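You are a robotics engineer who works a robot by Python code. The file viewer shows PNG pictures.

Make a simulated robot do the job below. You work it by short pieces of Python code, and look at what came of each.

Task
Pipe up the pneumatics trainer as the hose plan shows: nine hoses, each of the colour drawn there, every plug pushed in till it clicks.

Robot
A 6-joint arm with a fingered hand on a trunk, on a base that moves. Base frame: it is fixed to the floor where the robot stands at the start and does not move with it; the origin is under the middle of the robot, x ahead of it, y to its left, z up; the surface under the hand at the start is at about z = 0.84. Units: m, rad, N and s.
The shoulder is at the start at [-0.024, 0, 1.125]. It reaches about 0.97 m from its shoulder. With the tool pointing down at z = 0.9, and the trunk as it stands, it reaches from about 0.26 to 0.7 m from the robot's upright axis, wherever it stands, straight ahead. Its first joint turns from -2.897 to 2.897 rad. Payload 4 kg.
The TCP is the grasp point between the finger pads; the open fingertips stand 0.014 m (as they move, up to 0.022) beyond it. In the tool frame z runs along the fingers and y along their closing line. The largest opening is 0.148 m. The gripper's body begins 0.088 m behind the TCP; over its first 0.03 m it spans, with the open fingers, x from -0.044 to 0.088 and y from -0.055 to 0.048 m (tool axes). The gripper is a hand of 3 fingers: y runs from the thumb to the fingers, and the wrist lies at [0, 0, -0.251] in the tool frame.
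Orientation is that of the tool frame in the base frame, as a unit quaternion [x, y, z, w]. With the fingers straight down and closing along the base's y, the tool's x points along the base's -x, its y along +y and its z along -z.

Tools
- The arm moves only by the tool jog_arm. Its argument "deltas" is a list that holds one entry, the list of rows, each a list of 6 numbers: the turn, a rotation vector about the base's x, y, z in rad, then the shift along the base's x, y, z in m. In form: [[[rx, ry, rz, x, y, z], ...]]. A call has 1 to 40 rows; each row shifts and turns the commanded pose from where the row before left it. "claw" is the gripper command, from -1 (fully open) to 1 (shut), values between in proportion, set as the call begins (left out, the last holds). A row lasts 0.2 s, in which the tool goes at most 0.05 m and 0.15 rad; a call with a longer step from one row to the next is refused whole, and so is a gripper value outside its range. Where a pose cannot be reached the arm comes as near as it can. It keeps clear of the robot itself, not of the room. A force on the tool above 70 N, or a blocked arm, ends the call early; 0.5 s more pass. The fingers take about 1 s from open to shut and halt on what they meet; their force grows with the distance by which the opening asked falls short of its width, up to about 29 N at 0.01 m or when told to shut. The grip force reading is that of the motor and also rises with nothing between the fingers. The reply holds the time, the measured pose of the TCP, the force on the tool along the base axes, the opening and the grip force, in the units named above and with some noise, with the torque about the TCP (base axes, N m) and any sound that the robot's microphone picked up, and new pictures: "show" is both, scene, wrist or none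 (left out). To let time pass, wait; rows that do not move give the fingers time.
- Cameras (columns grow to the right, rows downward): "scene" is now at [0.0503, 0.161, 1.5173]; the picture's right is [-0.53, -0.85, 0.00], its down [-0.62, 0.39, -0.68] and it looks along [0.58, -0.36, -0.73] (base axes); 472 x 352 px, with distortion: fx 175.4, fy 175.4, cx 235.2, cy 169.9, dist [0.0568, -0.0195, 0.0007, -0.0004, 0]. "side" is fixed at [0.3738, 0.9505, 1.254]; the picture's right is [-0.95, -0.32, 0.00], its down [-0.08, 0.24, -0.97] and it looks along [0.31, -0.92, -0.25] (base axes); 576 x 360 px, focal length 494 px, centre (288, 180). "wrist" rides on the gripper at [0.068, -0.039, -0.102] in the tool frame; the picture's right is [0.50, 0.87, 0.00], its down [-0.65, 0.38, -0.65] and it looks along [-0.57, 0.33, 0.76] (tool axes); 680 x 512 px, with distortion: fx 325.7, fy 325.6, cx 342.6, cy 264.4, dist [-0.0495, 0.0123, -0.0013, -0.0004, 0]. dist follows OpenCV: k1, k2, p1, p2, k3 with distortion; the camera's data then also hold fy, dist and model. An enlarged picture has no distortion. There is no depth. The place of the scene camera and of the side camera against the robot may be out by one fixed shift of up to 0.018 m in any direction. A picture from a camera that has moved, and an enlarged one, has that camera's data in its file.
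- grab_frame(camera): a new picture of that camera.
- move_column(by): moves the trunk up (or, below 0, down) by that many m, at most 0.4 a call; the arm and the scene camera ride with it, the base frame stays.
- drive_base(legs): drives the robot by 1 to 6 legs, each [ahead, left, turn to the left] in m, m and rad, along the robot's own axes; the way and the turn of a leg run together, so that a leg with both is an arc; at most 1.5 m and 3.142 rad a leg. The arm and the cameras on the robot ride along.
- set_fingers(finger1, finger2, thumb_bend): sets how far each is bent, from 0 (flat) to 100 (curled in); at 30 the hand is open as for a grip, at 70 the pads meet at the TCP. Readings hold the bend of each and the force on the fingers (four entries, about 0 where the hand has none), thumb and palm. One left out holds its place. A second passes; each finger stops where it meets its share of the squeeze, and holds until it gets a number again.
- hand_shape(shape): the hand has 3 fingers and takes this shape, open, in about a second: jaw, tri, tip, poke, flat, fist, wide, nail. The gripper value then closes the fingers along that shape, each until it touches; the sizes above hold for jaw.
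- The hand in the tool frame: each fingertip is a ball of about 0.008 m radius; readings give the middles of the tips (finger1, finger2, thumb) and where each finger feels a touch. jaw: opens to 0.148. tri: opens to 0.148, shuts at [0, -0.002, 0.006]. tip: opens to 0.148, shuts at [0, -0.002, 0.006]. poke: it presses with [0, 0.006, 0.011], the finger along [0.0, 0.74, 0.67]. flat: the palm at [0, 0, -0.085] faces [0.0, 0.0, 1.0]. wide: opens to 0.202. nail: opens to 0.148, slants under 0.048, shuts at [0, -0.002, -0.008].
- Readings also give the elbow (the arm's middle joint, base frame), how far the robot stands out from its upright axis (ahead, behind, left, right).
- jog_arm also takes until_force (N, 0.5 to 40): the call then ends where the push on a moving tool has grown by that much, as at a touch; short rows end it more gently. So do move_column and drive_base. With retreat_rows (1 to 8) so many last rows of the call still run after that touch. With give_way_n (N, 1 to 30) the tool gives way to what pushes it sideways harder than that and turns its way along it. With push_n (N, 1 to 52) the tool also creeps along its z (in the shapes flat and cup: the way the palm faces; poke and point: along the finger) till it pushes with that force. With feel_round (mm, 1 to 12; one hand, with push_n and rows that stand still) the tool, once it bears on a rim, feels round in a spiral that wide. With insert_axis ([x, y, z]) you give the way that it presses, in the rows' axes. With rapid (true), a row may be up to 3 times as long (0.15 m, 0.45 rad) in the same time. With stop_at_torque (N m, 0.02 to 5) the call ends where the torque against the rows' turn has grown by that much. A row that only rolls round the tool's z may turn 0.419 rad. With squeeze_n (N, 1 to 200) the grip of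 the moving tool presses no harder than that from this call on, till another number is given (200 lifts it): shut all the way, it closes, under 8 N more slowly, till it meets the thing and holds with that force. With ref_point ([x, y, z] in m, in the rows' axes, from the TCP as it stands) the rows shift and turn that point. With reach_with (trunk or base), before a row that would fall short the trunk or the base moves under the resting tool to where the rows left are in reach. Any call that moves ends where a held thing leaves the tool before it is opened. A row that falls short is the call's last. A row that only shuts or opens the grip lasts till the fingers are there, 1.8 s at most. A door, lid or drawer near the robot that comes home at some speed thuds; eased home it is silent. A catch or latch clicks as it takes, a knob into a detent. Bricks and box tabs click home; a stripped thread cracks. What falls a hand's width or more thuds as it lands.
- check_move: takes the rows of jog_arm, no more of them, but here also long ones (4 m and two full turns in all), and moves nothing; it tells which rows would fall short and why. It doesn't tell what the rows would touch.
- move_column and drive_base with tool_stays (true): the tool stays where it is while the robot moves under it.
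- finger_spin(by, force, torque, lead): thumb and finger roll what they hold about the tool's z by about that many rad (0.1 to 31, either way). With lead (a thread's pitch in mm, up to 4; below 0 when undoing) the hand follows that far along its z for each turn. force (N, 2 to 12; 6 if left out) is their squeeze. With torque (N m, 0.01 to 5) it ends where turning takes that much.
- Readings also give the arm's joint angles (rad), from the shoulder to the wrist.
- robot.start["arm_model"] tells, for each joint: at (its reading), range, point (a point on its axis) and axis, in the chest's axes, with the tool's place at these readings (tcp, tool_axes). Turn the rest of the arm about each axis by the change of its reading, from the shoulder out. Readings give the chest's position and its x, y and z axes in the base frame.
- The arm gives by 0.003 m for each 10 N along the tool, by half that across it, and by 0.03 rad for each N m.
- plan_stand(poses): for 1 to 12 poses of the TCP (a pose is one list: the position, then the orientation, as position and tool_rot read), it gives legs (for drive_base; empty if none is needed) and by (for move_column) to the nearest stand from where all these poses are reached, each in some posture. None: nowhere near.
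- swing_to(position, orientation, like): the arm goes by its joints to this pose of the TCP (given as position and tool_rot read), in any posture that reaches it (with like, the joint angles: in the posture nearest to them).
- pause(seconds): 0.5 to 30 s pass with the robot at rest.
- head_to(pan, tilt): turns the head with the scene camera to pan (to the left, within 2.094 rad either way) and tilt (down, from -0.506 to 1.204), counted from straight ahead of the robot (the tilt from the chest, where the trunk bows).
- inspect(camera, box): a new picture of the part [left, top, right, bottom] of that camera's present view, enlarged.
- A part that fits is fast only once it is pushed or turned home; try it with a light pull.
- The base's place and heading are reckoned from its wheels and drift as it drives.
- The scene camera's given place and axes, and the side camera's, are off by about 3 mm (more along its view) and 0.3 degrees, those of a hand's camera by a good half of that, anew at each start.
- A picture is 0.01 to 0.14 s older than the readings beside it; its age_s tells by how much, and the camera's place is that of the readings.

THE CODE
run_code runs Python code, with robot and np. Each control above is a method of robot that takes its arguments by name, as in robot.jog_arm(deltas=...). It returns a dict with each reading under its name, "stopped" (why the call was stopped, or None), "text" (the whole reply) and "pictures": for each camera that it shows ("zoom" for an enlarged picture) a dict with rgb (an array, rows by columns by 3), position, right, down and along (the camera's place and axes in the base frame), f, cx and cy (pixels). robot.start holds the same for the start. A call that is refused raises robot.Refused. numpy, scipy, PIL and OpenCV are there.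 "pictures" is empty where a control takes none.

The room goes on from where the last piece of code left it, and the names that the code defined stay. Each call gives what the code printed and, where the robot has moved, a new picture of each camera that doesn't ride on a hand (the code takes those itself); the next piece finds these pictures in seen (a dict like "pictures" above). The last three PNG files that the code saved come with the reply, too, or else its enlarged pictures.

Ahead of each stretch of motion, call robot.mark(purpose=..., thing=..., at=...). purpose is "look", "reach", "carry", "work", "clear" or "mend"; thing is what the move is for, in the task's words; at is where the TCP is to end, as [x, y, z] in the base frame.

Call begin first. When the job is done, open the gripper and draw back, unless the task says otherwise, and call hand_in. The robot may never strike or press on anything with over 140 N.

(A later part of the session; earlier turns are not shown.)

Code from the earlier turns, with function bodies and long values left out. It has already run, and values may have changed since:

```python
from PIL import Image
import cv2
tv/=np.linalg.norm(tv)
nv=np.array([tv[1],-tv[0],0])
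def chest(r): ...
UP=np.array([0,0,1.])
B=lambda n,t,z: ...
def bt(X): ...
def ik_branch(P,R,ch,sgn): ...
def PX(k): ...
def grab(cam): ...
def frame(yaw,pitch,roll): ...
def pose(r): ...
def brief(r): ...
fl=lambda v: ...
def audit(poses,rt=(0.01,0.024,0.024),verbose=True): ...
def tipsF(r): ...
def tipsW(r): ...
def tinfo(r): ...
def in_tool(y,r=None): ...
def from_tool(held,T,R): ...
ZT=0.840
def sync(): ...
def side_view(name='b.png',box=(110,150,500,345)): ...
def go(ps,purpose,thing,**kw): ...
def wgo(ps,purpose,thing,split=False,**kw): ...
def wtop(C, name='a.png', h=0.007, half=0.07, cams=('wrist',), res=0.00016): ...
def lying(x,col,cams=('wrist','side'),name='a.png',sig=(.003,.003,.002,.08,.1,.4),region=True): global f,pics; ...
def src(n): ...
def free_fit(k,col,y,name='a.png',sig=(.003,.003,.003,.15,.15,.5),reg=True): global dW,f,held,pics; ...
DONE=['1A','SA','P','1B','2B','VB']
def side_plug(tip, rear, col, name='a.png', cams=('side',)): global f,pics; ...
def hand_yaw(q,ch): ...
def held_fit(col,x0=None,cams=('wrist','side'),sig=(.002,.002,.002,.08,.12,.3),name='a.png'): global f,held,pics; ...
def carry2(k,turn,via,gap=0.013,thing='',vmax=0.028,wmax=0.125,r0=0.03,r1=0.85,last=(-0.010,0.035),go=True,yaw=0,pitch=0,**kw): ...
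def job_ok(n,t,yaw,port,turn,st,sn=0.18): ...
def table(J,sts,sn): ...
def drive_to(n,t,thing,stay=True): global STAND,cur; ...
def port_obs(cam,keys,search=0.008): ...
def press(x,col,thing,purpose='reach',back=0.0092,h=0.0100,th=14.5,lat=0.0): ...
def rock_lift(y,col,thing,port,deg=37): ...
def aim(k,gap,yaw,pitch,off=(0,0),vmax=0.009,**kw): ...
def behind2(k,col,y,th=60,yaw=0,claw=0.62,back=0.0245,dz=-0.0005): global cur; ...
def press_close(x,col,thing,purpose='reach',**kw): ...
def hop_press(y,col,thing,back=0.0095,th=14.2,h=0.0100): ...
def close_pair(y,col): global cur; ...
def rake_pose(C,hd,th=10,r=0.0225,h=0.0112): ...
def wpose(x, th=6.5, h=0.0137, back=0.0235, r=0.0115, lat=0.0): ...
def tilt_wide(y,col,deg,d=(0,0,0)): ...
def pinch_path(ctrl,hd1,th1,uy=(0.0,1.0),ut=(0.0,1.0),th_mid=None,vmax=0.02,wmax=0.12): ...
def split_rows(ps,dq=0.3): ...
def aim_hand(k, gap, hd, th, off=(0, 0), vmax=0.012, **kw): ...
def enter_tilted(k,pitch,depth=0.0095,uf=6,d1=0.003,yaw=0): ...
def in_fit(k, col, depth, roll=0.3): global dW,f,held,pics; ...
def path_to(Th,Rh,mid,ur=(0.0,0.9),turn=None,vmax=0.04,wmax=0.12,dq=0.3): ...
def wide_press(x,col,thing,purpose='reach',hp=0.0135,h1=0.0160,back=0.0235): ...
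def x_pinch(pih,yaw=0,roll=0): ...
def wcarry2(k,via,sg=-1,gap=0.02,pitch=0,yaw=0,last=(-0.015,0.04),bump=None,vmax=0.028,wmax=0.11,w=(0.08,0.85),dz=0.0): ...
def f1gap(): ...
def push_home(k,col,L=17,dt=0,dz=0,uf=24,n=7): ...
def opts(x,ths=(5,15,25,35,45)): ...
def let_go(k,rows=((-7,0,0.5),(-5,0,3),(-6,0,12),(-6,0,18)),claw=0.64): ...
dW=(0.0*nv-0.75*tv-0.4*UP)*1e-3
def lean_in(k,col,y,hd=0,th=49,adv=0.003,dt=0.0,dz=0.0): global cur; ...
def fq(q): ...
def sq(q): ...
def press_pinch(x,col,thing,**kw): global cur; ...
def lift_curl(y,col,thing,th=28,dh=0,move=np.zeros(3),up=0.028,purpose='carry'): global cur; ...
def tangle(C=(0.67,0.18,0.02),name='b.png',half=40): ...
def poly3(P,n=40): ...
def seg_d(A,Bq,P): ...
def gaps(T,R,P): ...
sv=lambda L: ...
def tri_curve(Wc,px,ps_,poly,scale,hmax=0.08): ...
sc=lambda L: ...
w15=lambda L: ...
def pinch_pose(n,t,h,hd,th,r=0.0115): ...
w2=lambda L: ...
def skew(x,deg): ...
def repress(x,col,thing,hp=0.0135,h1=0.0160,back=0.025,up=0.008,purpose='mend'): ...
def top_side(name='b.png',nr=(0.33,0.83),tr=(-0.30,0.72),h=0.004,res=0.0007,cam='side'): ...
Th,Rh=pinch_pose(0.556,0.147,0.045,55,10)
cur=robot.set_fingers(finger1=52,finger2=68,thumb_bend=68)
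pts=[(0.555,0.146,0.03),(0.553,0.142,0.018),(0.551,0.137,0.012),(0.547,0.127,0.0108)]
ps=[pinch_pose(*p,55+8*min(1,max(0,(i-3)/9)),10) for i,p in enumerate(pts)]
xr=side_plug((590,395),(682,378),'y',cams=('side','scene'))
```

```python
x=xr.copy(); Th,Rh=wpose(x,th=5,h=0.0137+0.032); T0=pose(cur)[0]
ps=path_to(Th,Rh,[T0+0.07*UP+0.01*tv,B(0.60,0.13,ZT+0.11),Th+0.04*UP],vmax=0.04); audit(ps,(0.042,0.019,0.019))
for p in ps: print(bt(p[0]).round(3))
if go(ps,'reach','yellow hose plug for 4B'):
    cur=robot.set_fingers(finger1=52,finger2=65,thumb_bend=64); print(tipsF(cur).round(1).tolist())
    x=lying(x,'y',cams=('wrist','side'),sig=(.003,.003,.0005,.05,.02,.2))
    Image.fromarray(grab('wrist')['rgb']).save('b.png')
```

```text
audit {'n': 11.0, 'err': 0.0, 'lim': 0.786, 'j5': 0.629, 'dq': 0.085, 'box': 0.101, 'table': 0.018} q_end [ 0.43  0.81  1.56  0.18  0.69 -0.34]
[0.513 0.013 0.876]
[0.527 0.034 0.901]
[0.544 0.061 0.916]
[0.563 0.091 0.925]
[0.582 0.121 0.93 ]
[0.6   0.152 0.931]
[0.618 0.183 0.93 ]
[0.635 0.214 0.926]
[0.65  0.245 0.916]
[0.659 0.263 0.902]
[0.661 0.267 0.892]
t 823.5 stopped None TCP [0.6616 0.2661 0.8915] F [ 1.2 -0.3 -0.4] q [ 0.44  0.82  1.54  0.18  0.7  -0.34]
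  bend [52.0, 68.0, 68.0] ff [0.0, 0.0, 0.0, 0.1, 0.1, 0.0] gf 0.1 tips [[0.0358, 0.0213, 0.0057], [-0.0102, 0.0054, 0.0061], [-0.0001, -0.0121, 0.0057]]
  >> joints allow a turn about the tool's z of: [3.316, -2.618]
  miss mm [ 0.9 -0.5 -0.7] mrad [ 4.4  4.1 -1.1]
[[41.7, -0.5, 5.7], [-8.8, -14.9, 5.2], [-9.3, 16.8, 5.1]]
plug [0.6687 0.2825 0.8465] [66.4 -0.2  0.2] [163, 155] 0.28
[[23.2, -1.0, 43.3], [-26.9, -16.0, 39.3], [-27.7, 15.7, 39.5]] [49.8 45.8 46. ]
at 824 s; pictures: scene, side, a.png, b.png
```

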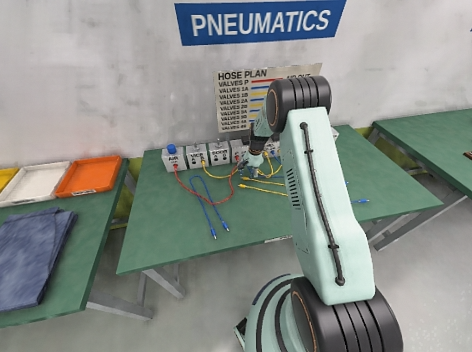

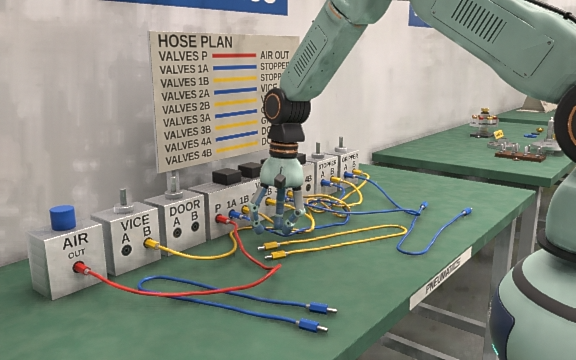

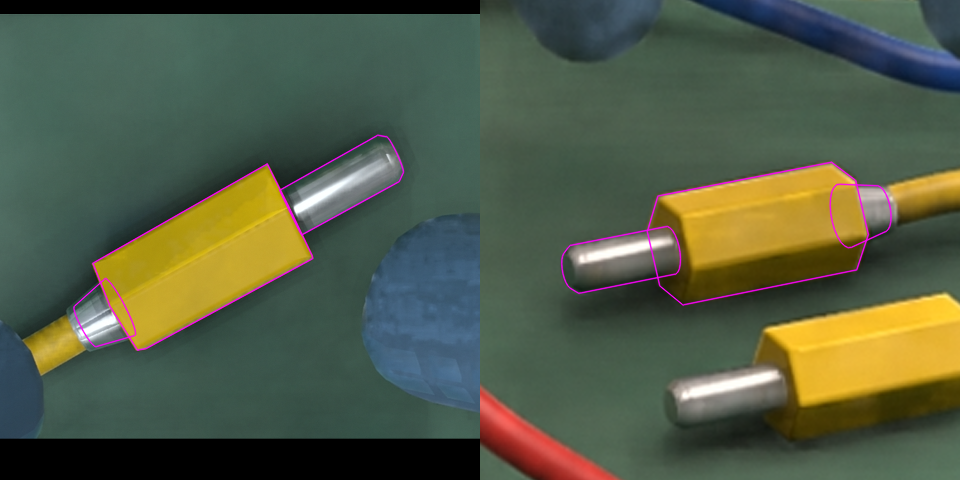

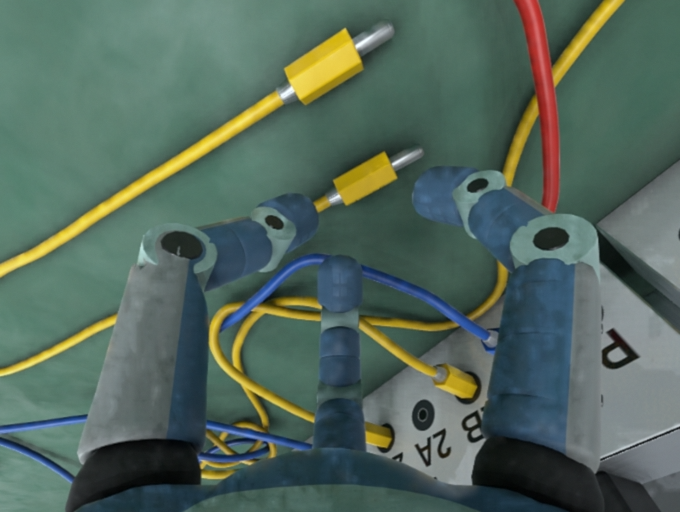

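```python
y=wide_press(x,'y','yellow hose plug for 4B',back=0.0245)
y2=held_fit('y',x0=y,cams=('wrist',),sig=(.001,.001,.002,.03,.05,.2),name='b.png'); print(((tipsW(cur)[:,2]-ZT)*1e3).round(1),round((y2[2]-ZT)*1e3,1))
```

```text
tilt 2.7 [[22.8, -0.2, 16.0], [-27.6, -14.5, 14.2], [-28.0, 17.2, 14.2]]
audit {'n': 6.0, 'err': 0.0, 'lim': 1.021, 'j5': 0.657, 'dq': 0.024, 'box': 0.098, 'table': 0.002} q_end [ 0.42  0.88  1.53  0.12  0.66 -0.27]
t 826.0 stopped None TCP [0.6598 0.2658 0.8597] F [0.3 0.8 4.9] q [ 0.42  0.87  1.54  0.13  0.65 -0.27]
  bend [52.0, 65.0, 64.0] ff [4.3, 0.1, 0.0, 0.0, 0.0, 0.1] gf 2.0 tips [[0.0358, 0.0213, 0.0057], [-0.0151, 0.0085, 0.0052], [0.0004, -0.0192, 0.0051]]
  >> touch: [[0.036, 0.0191, 0.0135], -, -]
  >> joints allow a turn about the tool's z of: [3.142, -2.618]
  miss mm [-0.9  0.6 -0.1] mrad [ 4.6 -7.8 -0.5]
  touch f1 [40.7  1.5 13.5] h 10.0
plug [0.6688 0.2837 0.8501] [ 66.5 -13.4  -3.2] [125] 0.25
[[21.5, -0.8, 7.7], [-29.0, -15.0, 5.5], [-29.3, 16.7, 5.5]] [17.8 15.6 15.6]
pitched [[19.1, -0.8, 12.5], [-29.5, -15.0, -1.3], [-29.8, 16.7, -1.4]]
plug [0.6689 0.2836 0.8498] [ 66.  -14.4  -2.4] [133] 0.27
tips [[19.0, -0.6, 13.1], [-29.3, -15.2, -1.6], [-29.8, 16.5, -1.8]] pitch in hand 72.4 yaw -0.3
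[17.8 15.6 15.6] 9.8
at 826 s; pictures: scene, side, a.png, b.png
```

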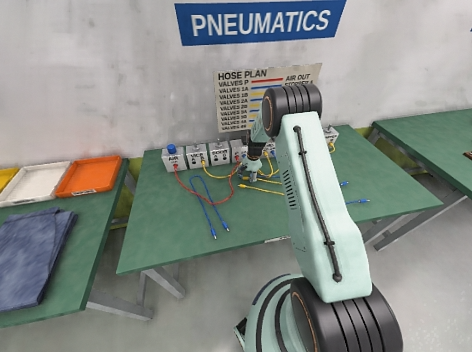

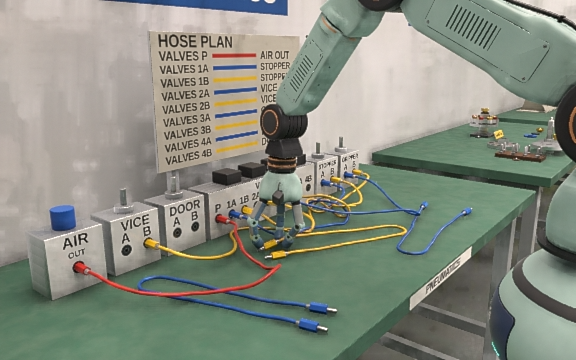

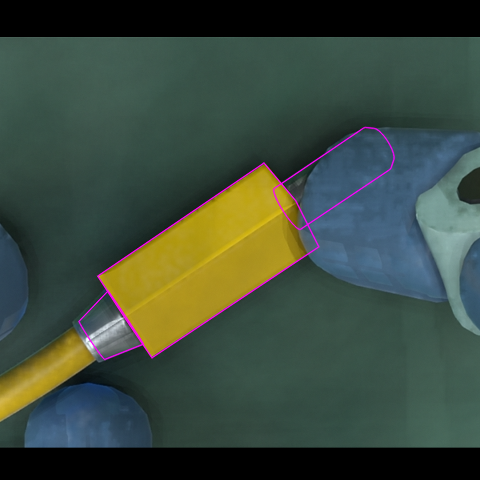

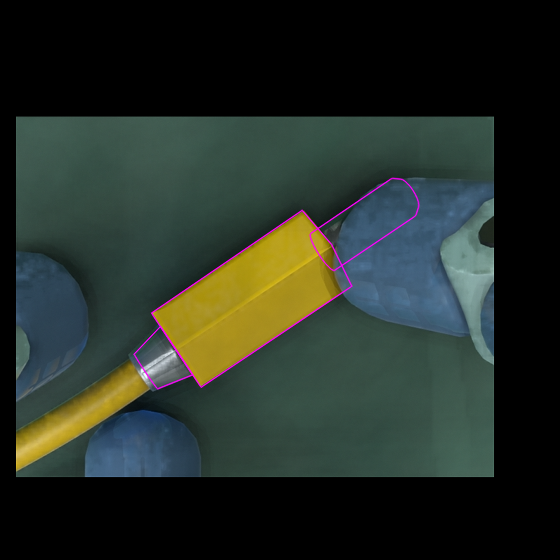

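```python
def close_pinch(y,col):
    global cur
    cur=robot.set_fingers(finger2=70,thumb_bend=70); brief(cur); w=tipsF(cur); print(w.round(1).tolist(),'sep',round(w[2,1]-w[1,1],1))
    return held_fit(col,x0=y,cams=('wrist',),sig=(.002,.002,.001,.06,.06,.3),name='b.png'),w[2,1]-w[1,1]
y,sep=close_pinch(y2,'y')
```

```text
t 827.3 stopped None TCP [0.6596 0.2655 0.8599] F [-0.4  0.3  5.1] q [ 0.42  0.87  1.54  0.13  0.65 -0.28]
  bend [52.0, 68.0, 70.0] ff [3.9, 0.1, 0.0, 0.0, 0.1, 0.0] gf 1.7 tips [[0.0358, 0.0213, 0.0057], [-0.0091, 0.0054, 0.0072], [-0.0006, -0.0105, 0.0066]]
  >> mean force: [0.4, 0.47, 4.08]
  >> touch: [[0.0352, 0.0209, 0.0133], -, -]
[[41.7, -0.5, 5.7], [-5.2, -9.2, 7.2], [-5.8, 8.8, 6.6]] sep 18.0
plug [0.6685 0.2833 0.8497] [ 65.4 -14.3   1.5] [130] 0.28
tips [[18.8, -0.5, 13.4], [-25.3, -9.9, -2.0], [-26.3, 8.1, -1.8]] pitch in hand 72.5 yaw -0.8
at 827 s; pictures: scene, side, b.png
```

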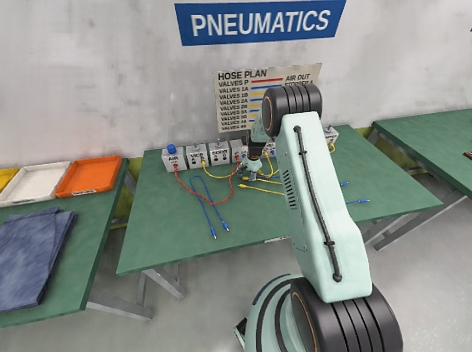

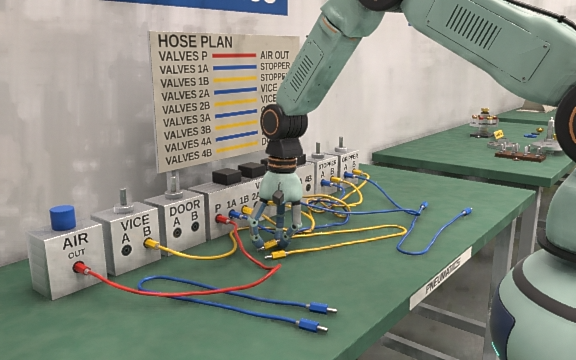

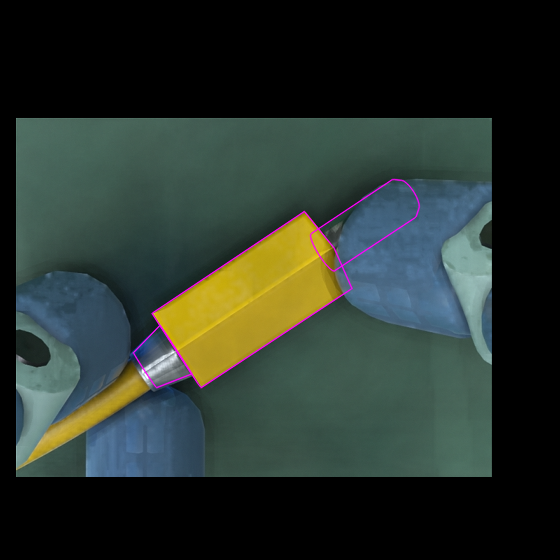

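```python
y=lift_curl(y,'y','yellow hose plug to 4B',th=22,dh=-3,up=0.034,move=-0.004*nv)
```

```text
audit {'n': 6.0, 'err': 0.0, 'lim': 0.889, 'j5': 0.622, 'dq': 0.142, 'box': 0.101, 'table': 0.008} q_end [ 0.56  0.78  1.68  0.72  0.64 -0.84]
t 828.9 stopped None TCP [0.6561 0.2637 0.8942] F [-0.2 -0.4  0.8] q [ 0.56  0.78  1.68  0.72  0.63 -0.83]
  bend [53.0, 68.0, 70.0] ff [0.1, 0.1, 0.0, 0.0, 0.0, 0.0] gf 0.0 tips [[0.035, 0.0206, 0.0065], [-0.0091, 0.0054, 0.0072], [-0.0006, -0.0105, 0.0066]]
  >> joints allow a turn about the tool's z of: [3.84, -2.094]
  miss mm [ 0.4  1.6 -2.5] mrad [-7.6  2.9 -3.5]
t 830.0 stopped None TCP [0.6562 0.2636 0.8941] F [-0.9 -1.3 -0.2] q [ 0.56  0.78  1.68  0.72  0.63 -0.83]
  bend [55.0, 68.0, 70.0] ff [2.4, 0.0, 0.0, 0.0, 0.0, 0.0] gf 1.1 tips [[0.029, 0.0175, 0.0095], [-0.0091, 0.0054, 0.0072], [0.0001, -0.0112, 0.0086]]
  >> mean force: [-0.06, 0.0, 0.13]
  >> touch: [[0.0281, 0.0189, 0.0166], -, -]
[[33.9, -0.7, 9.5], [-5.2, -9.2, 7.2], [-5.5, 9.7, 8.6]]
plug [0.6664 0.284  0.8842] [64.1 -3.8  0.4] [123] 0.27
tips [[10.5, -1.8, 15.1], [-26.0, -9.1, 0.4], [-25.1, 9.8, -1.0]] pitch in hand 64.6 yaw 1.9
at 830 s; pictures: scene, side, a.png
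```

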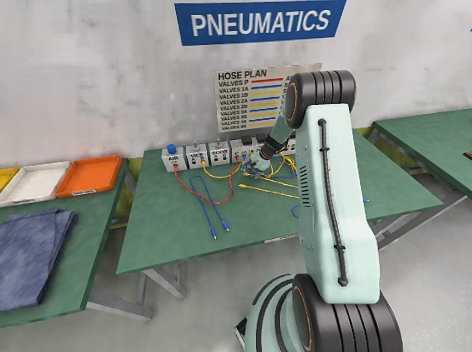

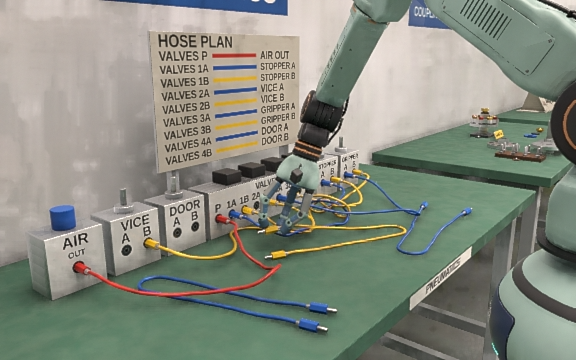

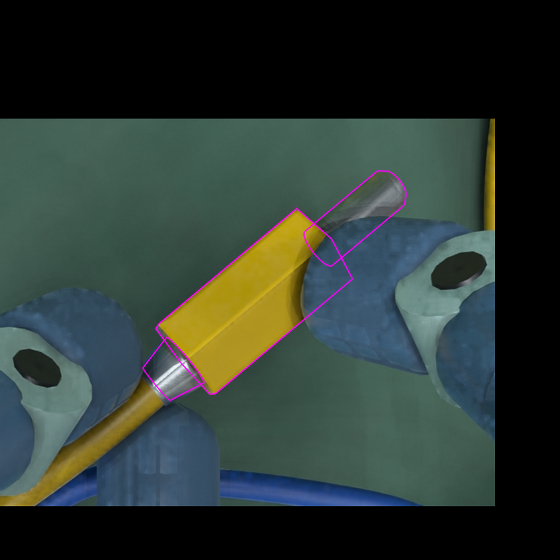

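```python
held=in_tool(x_pinch(63,yaw=0))
for sg in (1,-1):
    ps=wcarry2('4B',[(0.69,0.26,0.965),(0.72,0.10,0.99),(0.73,-0.03,0.97)],sg=sg,pitch=12,yaw=-3,gap=0.026,dz=0.022,last=(-0.008,0.04),vmax=0.022,wmax=0.09,w=(0.1,0.95))
for th in (35,49):
    p=pinch_pose(0.76,-0.034,0.045,0,th); print(th,ik_branch(*p,chest(cur),1).round(2),ik_branch(*p,chest(cur),-1).round(2))
tangle(C=(0.70,0.0,0.03),name='b.png',half=40)
```

```text
q [ 0.56  0.78  1.68  0.72  0.63 -0.83] -> [ 0.92  0.93  1.5   1.46  0.36 -0.79] margin [0.87 3.  ] rows 19 clear [0.04  0.046]
   [0.669 0.278 0.894] [62. -5. -1.] 0.112
   [0.687 0.232 0.937] [55. -3. -5.] 0.103
   [0.702 0.169 0.958] [44.  0. -7.] 0.092
   [0.714 0.103 0.967] [32.  4. -7.] 0.082
   [0.727 0.035 0.962] [19.  8. -6.] 0.069
   [ 0.74  -0.02   0.939] [ 4. 12. -3.] 0.051
   [ 0.75  -0.031  0.901] [-3. 12.  0.] 0.04
   [ 0.75  -0.031  0.901] [-3. 12.  0.] 0.04
q [ 0.56  0.78  1.68  0.72  0.63 -0.83] -> [ 0.92  0.93  1.5  -1.68 -0.36  2.35] margin [0.65 6.  ] rows 23 clear [0.04  0.046]
   [0.668 0.278 0.894] [62. -5. -1.] 0.112
   [0.686 0.234 0.936] [55. -8. -6.] 0.103
   [0.7   0.176 0.957] [ 43. -13. -13.] 0.091
   [0.712 0.115 0.966] [ 29. -13. -21.] 0.08
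   [0.723 0.052 0.965] [ 16.  -7. -26.] 0.069
   [0.731 0.011 0.957] [ 10.   5. -23.] 0.061
   [ 0.739 -0.018  0.941] [  3.  13. -12.] 0.052
   [ 0.748 -0.031  0.907] [-3. 12.  0.] 0.041
   [ 0.75  -0.031  0.901] [-3. 12.  0.] 0.04
35 [ 0.9   1.03  1.27  0.98  0.42 -0.31] [ 0.9   1.03  1.27 -2.16 -0.42  2.83]
49 [ 0.94  1.03  1.44  1.87  0.49 -1.22] [ 0.94  1.03  1.44 -1.28 -0.49  1.92]
at 830 s; pictures: b.png
```

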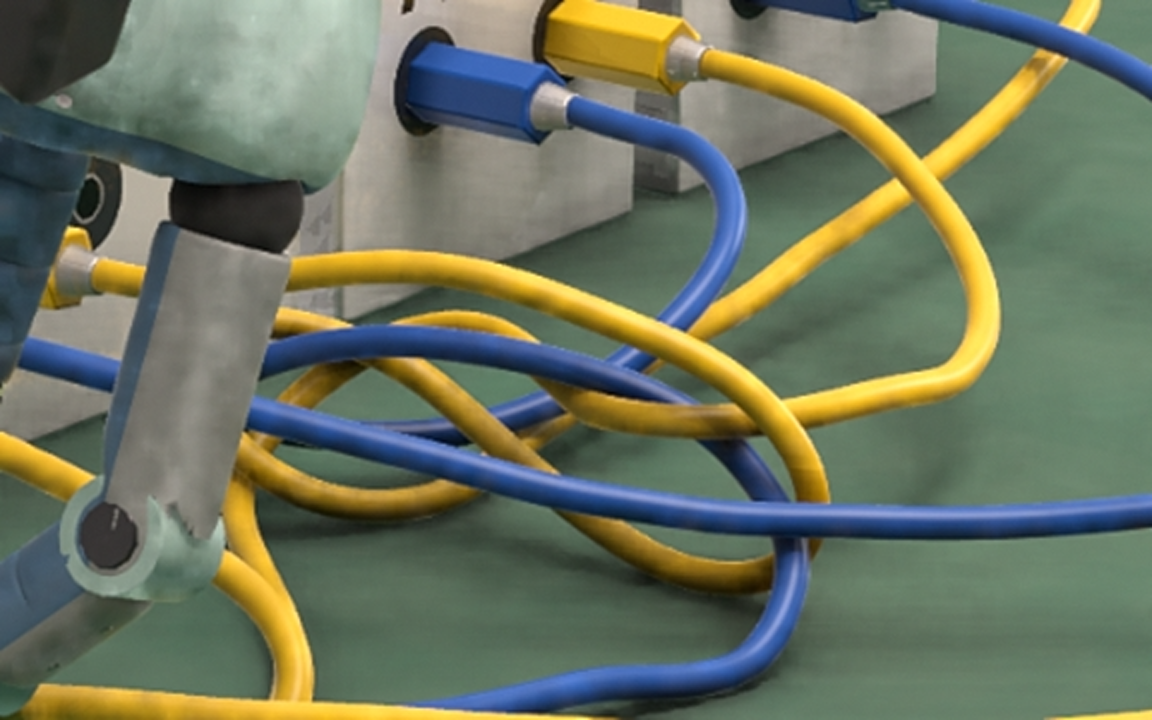

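```python
ps=wcarry2('4B',[(0.685,0.26,0.965),(0.715,0.10,0.99),(0.725,-0.03,0.97)],sg=1,pitch=12,yaw=-3,gap=0.024,dz=0.014,last=(-0.010,0.045),vmax=0.02,wmax=0.08,w=(0.1,0.95))
if go(split_rows(ps,0.3),'carry','yellow hose plug to 4B'):
    print(tipsF(cur).round(1).tolist())
    Image.fromarray(grab('wrist')['rgb']).save('b.png'); side_view('c.png')
    y=free_fit('4B','y',from_tool(held,*pose(cur))); print(dW*1e3)
```

```text
q [ 0.56  0.78  1.68  0.72  0.63 -0.83] -> [ 0.92  0.95  1.49  1.48  0.36 -0.81] margin [0.86 3.  ] rows 21 clear [0.038 0.038]
   [0.668 0.278 0.894] [62. -5. -1.] 0.113
   [0.682 0.237 0.934] [56. -3. -4.] 0.107
   [0.695 0.181 0.956] [46. -0. -6.] 0.098
   [0.707 0.121 0.965] [35.  3. -7.] 0.088
   [0.718 0.06  0.965] [24.  7. -7.] 0.077
   [0.731 0.002 0.951] [11. 10. -5.] 0.061
   [ 0.747 -0.03   0.912] [-2. 12. -1.] 0.043
   [ 0.752 -0.031  0.893] [-3. 12.  0.] 0.038
t 834.6 stopped None TCP [ 0.7283 -0.0299  0.8947] F [-0.1 -0.1  0.3] q [ 0.92  0.95  1.49  1.48  0.37 -0.81]
  bend [56.0, 68.0, 70.0] ff [3.0, 0.0, 0.1, 0.0, 0.0, 0.0] gf 1.6 tips [[0.0283, 0.0187, 0.0078], [-0.0091, 0.0054, 0.0072], [0.0001, -0.0112, 0.0086]]
  >> touch: [[0.0284, 0.018, 0.0167], -, -]
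  >> joints allow a turn about the tool's z of: [3.84, -2.094]
  miss mm [-0.7  0.4 -1.8] mrad [ 2.1 -1.6  4.1]
[[33.9, -2.0, 7.8], [-5.2, -9.2, 7.2], [-5.5, 9.7, 8.6]]
Traceback (most recent call last):
  File "code516", line 6, in <module>
    y=free_fit('4B','y',from_tool(held,*pose(cur))); print(dW*1e3)
  File "code287", line 6, in free_fit
    if reg: dW=reg_wrist(Wc,k)
               ~~~~~~~~~^^^^^^
  File "code39", line 4, in reg_wrist
    i=names.index(k); ks=[names[j] for j in range(max(0,i-3),min(18,i+2))]; M=[]
                          ~~~~~^^^
IndexError: list index out of range
at 835 s; pictures: scene, side, b.png, c.png
```

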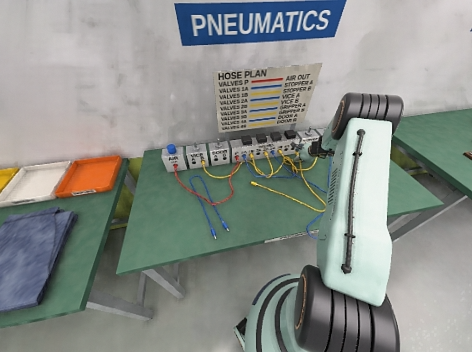

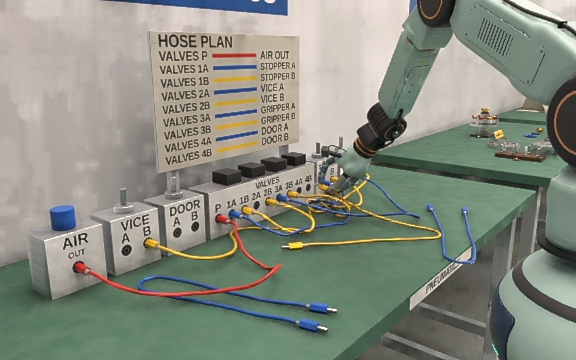

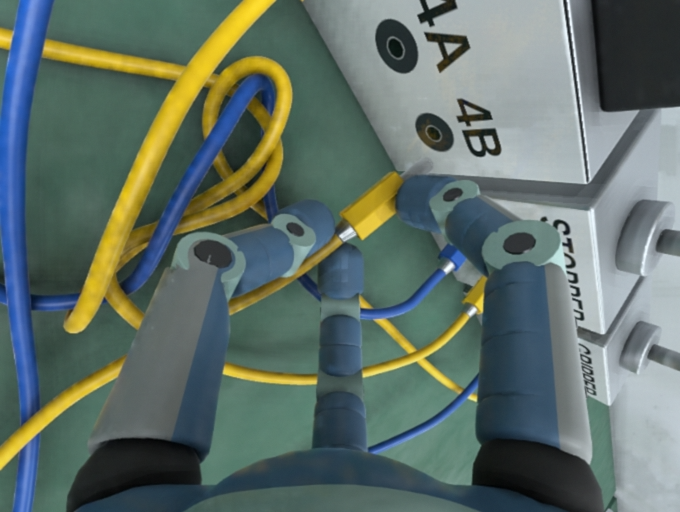

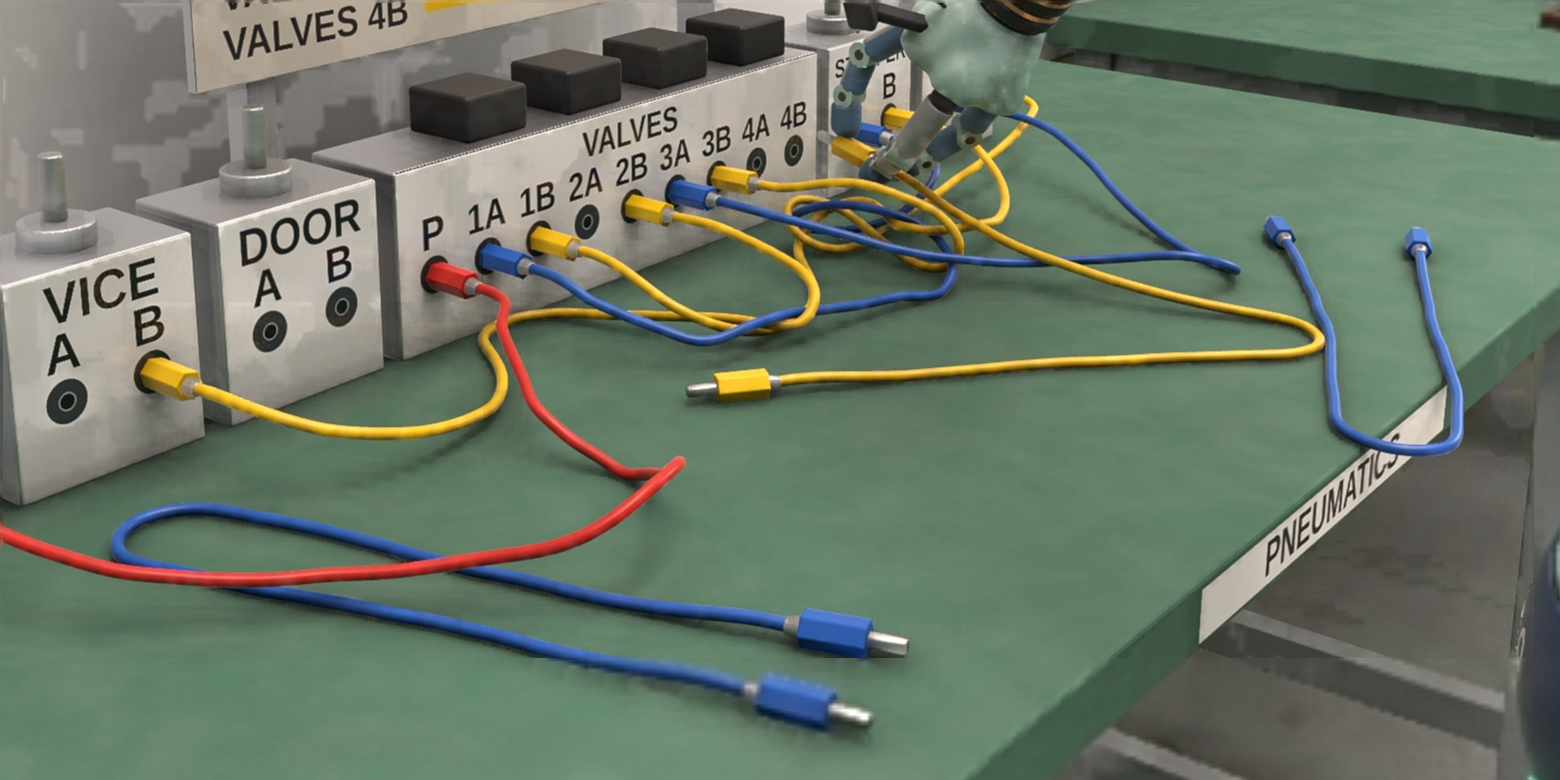

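```python
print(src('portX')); a_=PX('4B').copy()
names=['AIR','VA','VB','DA','DB','P','1A','1B','2A','2B','3A','3B','4A','4B','SA','SB','GA','GB']; print(bt(a_),bt(PX('4B')))
y=free_fit('4B','y',from_tool(held,*pose(cur))); print(dW*1e3)
```

```text
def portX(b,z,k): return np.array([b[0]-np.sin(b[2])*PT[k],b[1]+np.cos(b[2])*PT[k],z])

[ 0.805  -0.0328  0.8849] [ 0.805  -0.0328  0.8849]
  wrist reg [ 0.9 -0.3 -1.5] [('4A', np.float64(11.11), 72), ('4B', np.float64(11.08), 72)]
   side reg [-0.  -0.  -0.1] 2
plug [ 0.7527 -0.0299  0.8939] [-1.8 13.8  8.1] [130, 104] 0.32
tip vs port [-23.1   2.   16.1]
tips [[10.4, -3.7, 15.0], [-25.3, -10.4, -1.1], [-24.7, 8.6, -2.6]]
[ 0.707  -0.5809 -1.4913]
at 835 s; pictures: a.png
```

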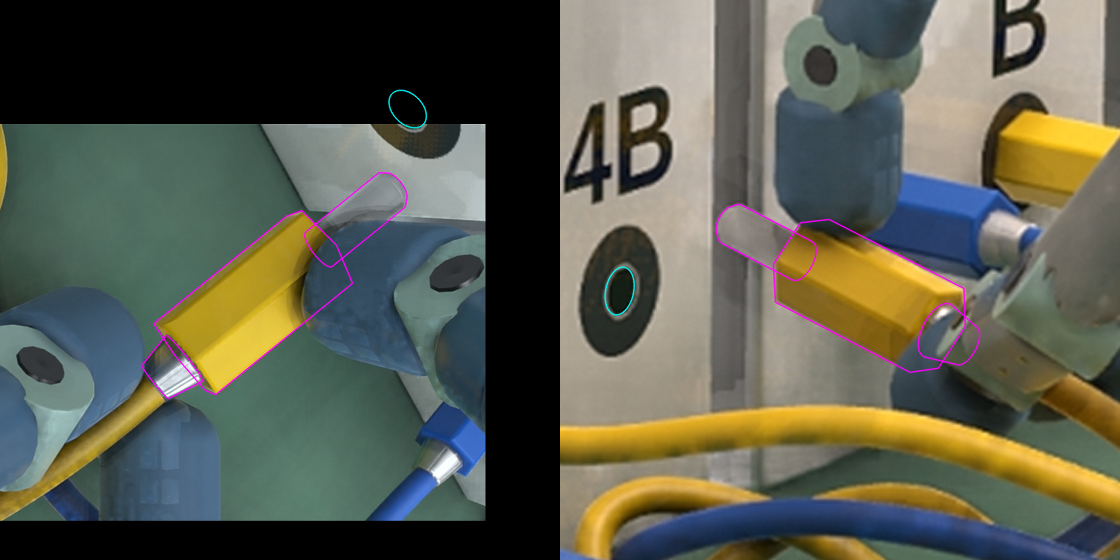

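```python
robot.mark(purpose='carry',thing='yellow hose plug to 4B',at=fl(pose(cur)[0]+0.017*nv-0.015*UP))
if aim('4B',0.006,-2,13,off=(0,-0.0005),box=-0.01):
    y=free_fit('4B','y',from_tool(held,*pose(cur))); print(dW*1e3,f1gap())
```

```text
audit {'n': 5.0, 'err': 0.0, 'lim': 1.055, 'j5': 0.349, 'dq': 0.041, 'box': 0.031, 'table': 0.018} q_end [ 0.91  1.    1.41  1.39  0.35 -0.7 ]
t 836.2 stopped None TCP [ 0.744  -0.032   0.8791] F [-0.1  0.8 -0.7] q [ 0.9   1.01  1.4   1.4   0.34 -0.7 ]
  bend [56.0, 68.0, 70.0] ff [3.0, 0.1, 0.1, 0.0, 0.0, 0.0] gf 1.4 tips [[0.0283, 0.0173, 0.008], [-0.0091, 0.0054, 0.0072], [0.0001, -0.0112, 0.0086]]
  >> touch: [[0.0285, 0.018, 0.0171], -, -]
  >> joints allow a turn about the tool's z of: [3.665, -2.269]
  miss mm [-0.3 -0.2 -2.1] mrad [-3.1 -1.2 -3.5]
  wrist reg [1.1 0.5 0. ] [('4A', np.float64(11.16), 72), ('4B', np.float64(11.12), 67)]
   side reg [-0. -0. -0.] 3
plug [ 0.7699 -0.0316  0.8777] [-1.7 13.1  5.2] [126, 85] 0.35
tip vs port [-5.8  0.4 -0.4]
tips [[10.0, -2.6, 14.4], [-25.2, -10.3, -1.1], [-24.4, 8.6, -2.8]]
[1.1494 0.0483 0.0127] [np.float64(14.2), np.float64(14.4)]
at 836 s; pictures: scene, side, a.png
```

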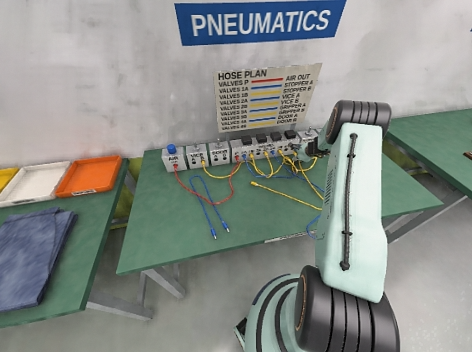

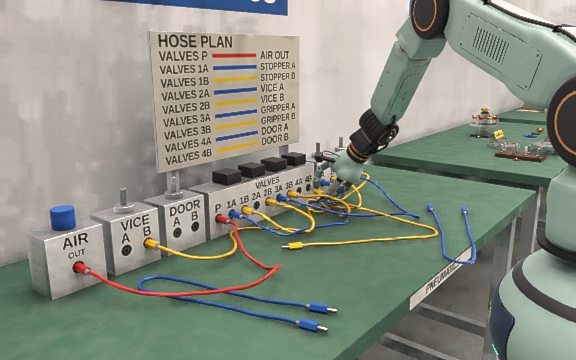

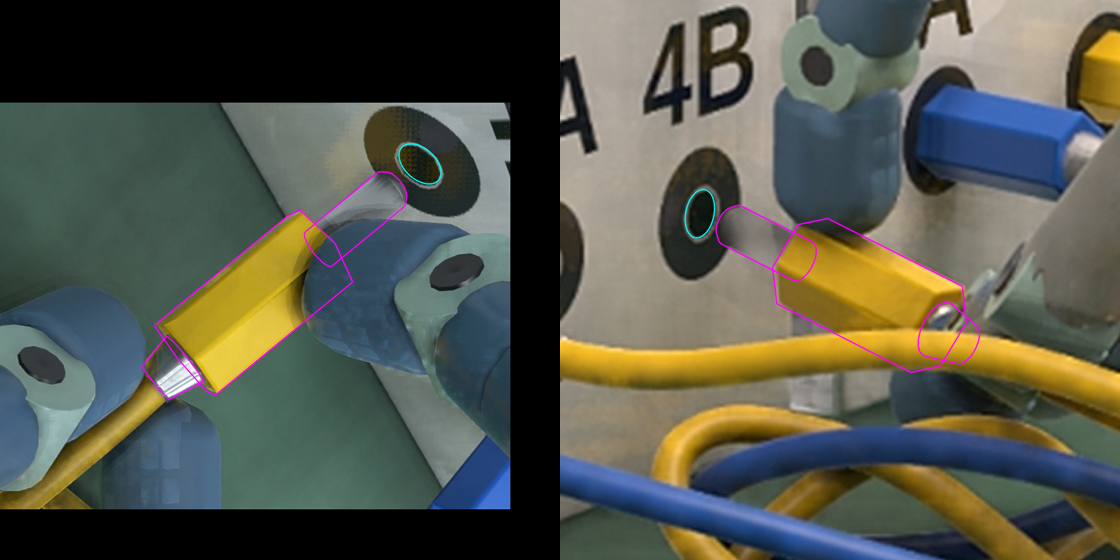

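```python
enter_tilted('4B',13,depth=0.0075,uf=6,d1=0.003,yaw=-1.5)
y=in_fit('4B','y',0.006,roll=y[5]%1.047); print(f1gap())
```

```text
audit {'n': 8.0, 'err': 0.0, 'lim': 1.037, 'j5': 0.344, 'dq': 0.03, 'box': 0.015, 'table': 0.02} q_end [ 0.9   1.01  1.35  1.26  0.35 -0.56]
side [ -0.       1.3726 -12.106 ]
t 838.2 stopped None TCP [ 0.7553 -0.0326  0.8923] F [-5.5 -0.4 -0.2] q [ 0.9   1.    1.36  1.26  0.35 -0.56]
  bend [59.0, 68.0, 70.0] ff [0.1, 0.0, 0.0, 0.0, 0.1, 0.1] gf 0.2 tips [[0.0241, 0.0133, 0.007], [-0.0091, 0.0054, 0.0072], [0.0001, -0.0112, 0.0086]]
  >> joints allow a turn about the tool's z of: [3.491, -2.443]
  miss mm [-2.4  1.7 -0.2] mrad [ 1.2 -1.7 -3.1]
[[27.5, 0.5, 7.0], [-5.2, -9.2, 7.2], [-5.5, 9.7, 8.6]]
   side reg [-0. -0. -0.] 3
plug [ 0.7817 -0.034   0.8843] [0.3 0.5 7.2] [116, 101] 0.33
depth 6.7 tips in plug [[1.0, -0.8, 20.4], [-25.1, -9.1, 0.0], [-23.3, 9.8, -1.4]] tilt [0.3 0.5]
[np.float64(7.1), np.float64(7.3)]
at 838 s; pictures: scene, side, a.png
```

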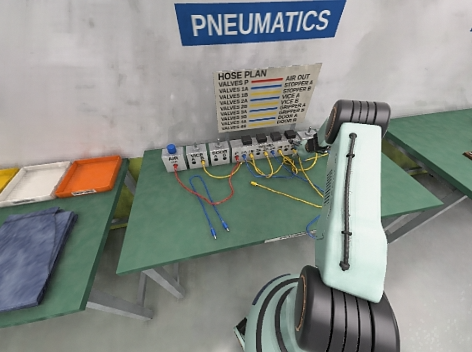

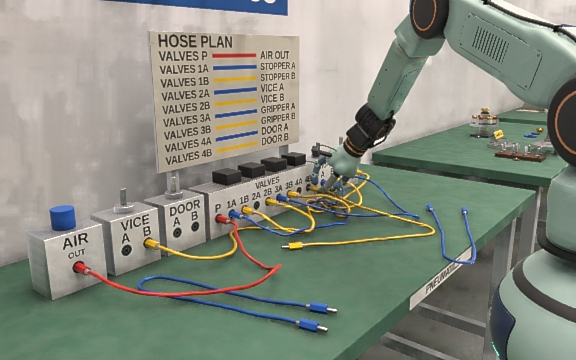

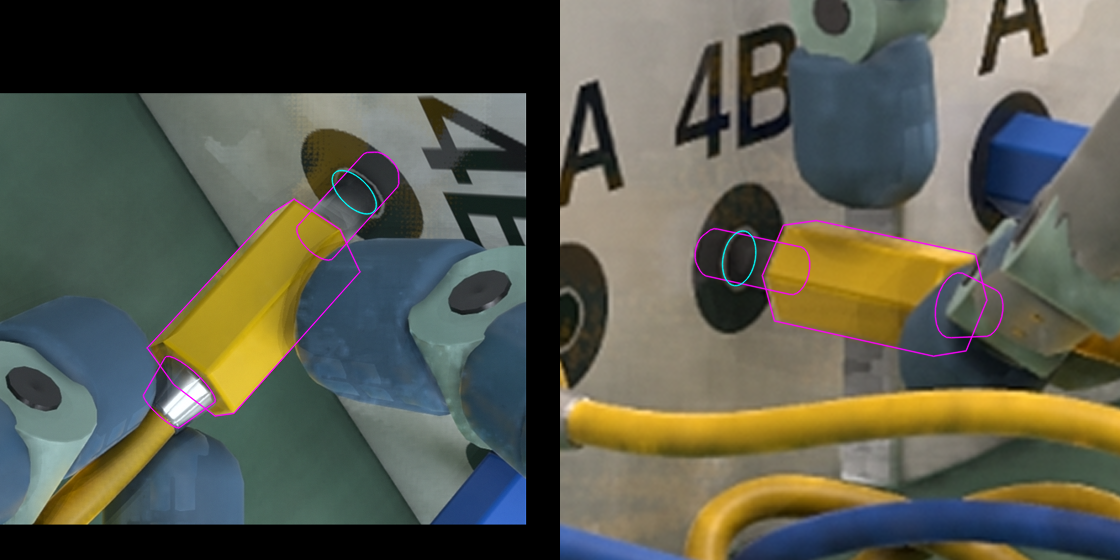

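```python
y=lean_in('4B','y',y,hd=0,th=48,adv=0.004,dz=0.0008)
dep=(y[:3]+dW+0.03*frame(*y[3:])[:,0]-PX('4B'))@nv
if dep>0.006 and np.abs(np.degrees(y[3:5])).max()<4 and min(f1gap())>12:
    y=push_home('4B','y',L=18,dt=0,dz=0.5,uf=22,n=8); print(DONE)
```

```text
audit {'n': 6.0, 'err': 0.0, 'lim': 1.031, 'j5': 0.371, 'dq': 0.175, 'box': 0.015, 'table': 0.033} q_end [ 0.93  1.03  1.43  1.82  0.47 -1.17]
t 841.3 stopped None TCP [ 0.7591 -0.0342  0.8929] F [-4.9 -0.   0.3] q [ 0.93  1.02  1.44  1.84  0.47 -1.18]
  bend [68.0, 68.0, 70.0] ff [0.2, 0.0, 0.0, 0.1, 0.0, 0.0] gf 0.0 tips [[0.011, 0.0072, 0.004], [-0.0091, 0.0054, 0.0072], [-0.0002, -0.0106, 0.0071]]
  >> joints allow a turn about the tool's z of: [4.189, -1.745]
  miss mm [-0.8 -0.3  0.1] mrad [ -4.3  -1.2 -12.3]
   side reg [-0.  -0.  -0.1] 2
plug [ 0.7855 -0.0334  0.8852] [ 0.5 -0.2  1.2] [89, 70] 0.34
depth 10.5 tips in plug [[-14.5, -0.8, 16.2], [-24.6, -9.2, 0.5], [-24.5, 9.1, 0.2]] tilt [ 0.5 -0.2]
[np.float64(20.4), np.float64(20.6)] [[13.1, -0.7, 4.0], [-5.2, -9.2, 7.2], [-5.5, 9.1, 7.1]]
t 843.4 stopped None TCP [ 0.7693 -0.0329  0.8933] F [-19.2   2.7  -0.7] q [ 0.92  1.04  1.38  1.77  0.45 -1.1 ]
  bend [68.0, 68.0, 70.0] ff [0.1, 1.9, 0.0, 0.1, 9.2, 0.0] gf 5.5 tips [[0.0113, 0.0059, 0.0049], [-0.01, 0.0041, 0.0071], [0.0006, -0.0112, 0.0075]]
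  >> touch: [-, [-0.0052, 0.0042, 0.0113], [0.0036, -0.008, 0.0108]]
  >> joints allow a turn about the tool's z of: [4.014, -1.92]
  >> heard: snap
  touch f2 [-2.4 -6.2 11.3] h 43.9
  touch th [-0.9  8.7 10.8] h 45.4
  moved [10.9 -0.1  0.7]
[[12.7, 0.5, 4.9], [-6.6, -8.6, 7.1], [-5.1, 10.0, 7.5]] [np.float64(9.6), np.float64(9.8)] SNAP
depth wrist 16.2 side 18.7 tips in plug [[-10.0, -0.7, 13.0], [-21.9, -9.3, -2.8], [-19.6, 9.2, -2.0]] tilt [2.3 4.4]
['1A', 'SA', 'P', '1B', '2B', 'VB', 'SB', '3B', 'GB', '3A', 'GA', 'AIR', '4B']
at 843 s; pictures: scene, side, a.png
```

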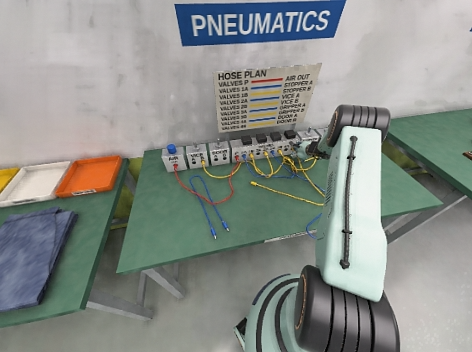

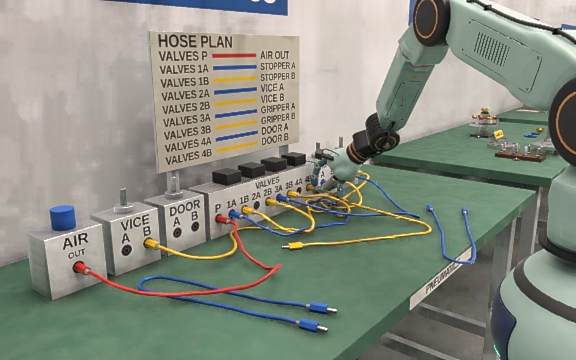

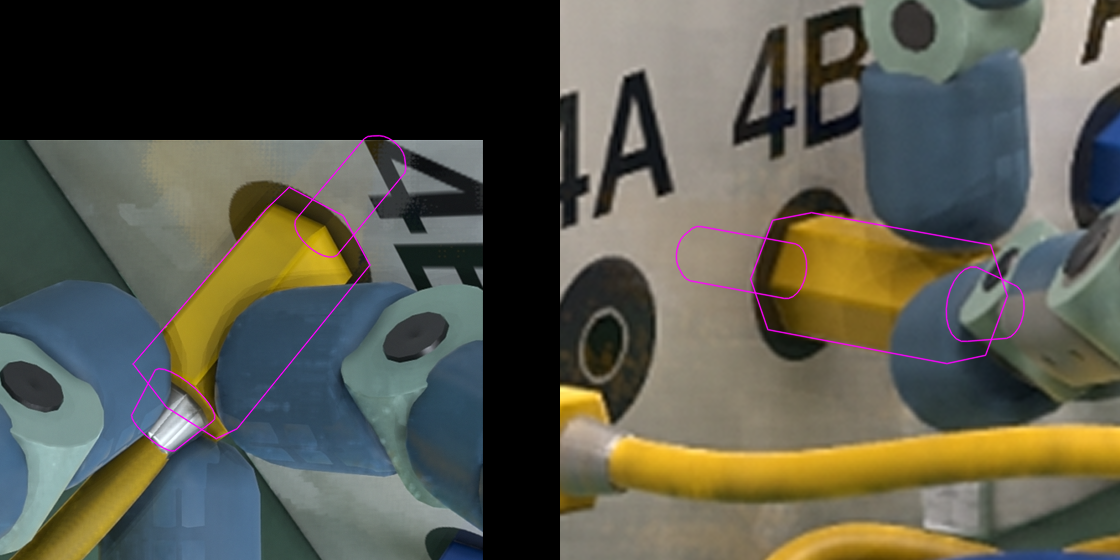

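```python
let_go('4B')
x=side_plug((687,391),(780,381),'y',cams=('side','scene'))
im=top_side('b.png',nr=(0.26,0.83)); im=top_side('c.png',cam='scene',nr=(0.26,0.83))
```

```text
t 844.7 stopped None TCP [ 0.7537 -0.0336  0.9259] F [ 0.  -0.3  0.3] q [ 0.94  0.95  1.48  1.78  0.47 -1.12]
  bend [63.0, 63.0, 63.0] ff [0.0, 0.1, 0.1, 0.0, 0.0, 0.0] gf 0.0 tips [[0.019, 0.0112, 0.0062], [-0.0183, 0.0109, 0.0056], [0.0002, -0.0208, 0.0058]]
  >> joints allow a turn about the tool's z of: [4.014, -1.92]
  moved [-15.6  -0.6  32.2]
[0.6262 0.2496 0.847 ] 54.680476183695866 0.051459357104718016
plug [0.6271 0.2504 0.8468] [54.8 -0.1 -5.2] [156, 96] 0.33
at 845 s; pictures: scene, side, a.png, b.png, c.png
```

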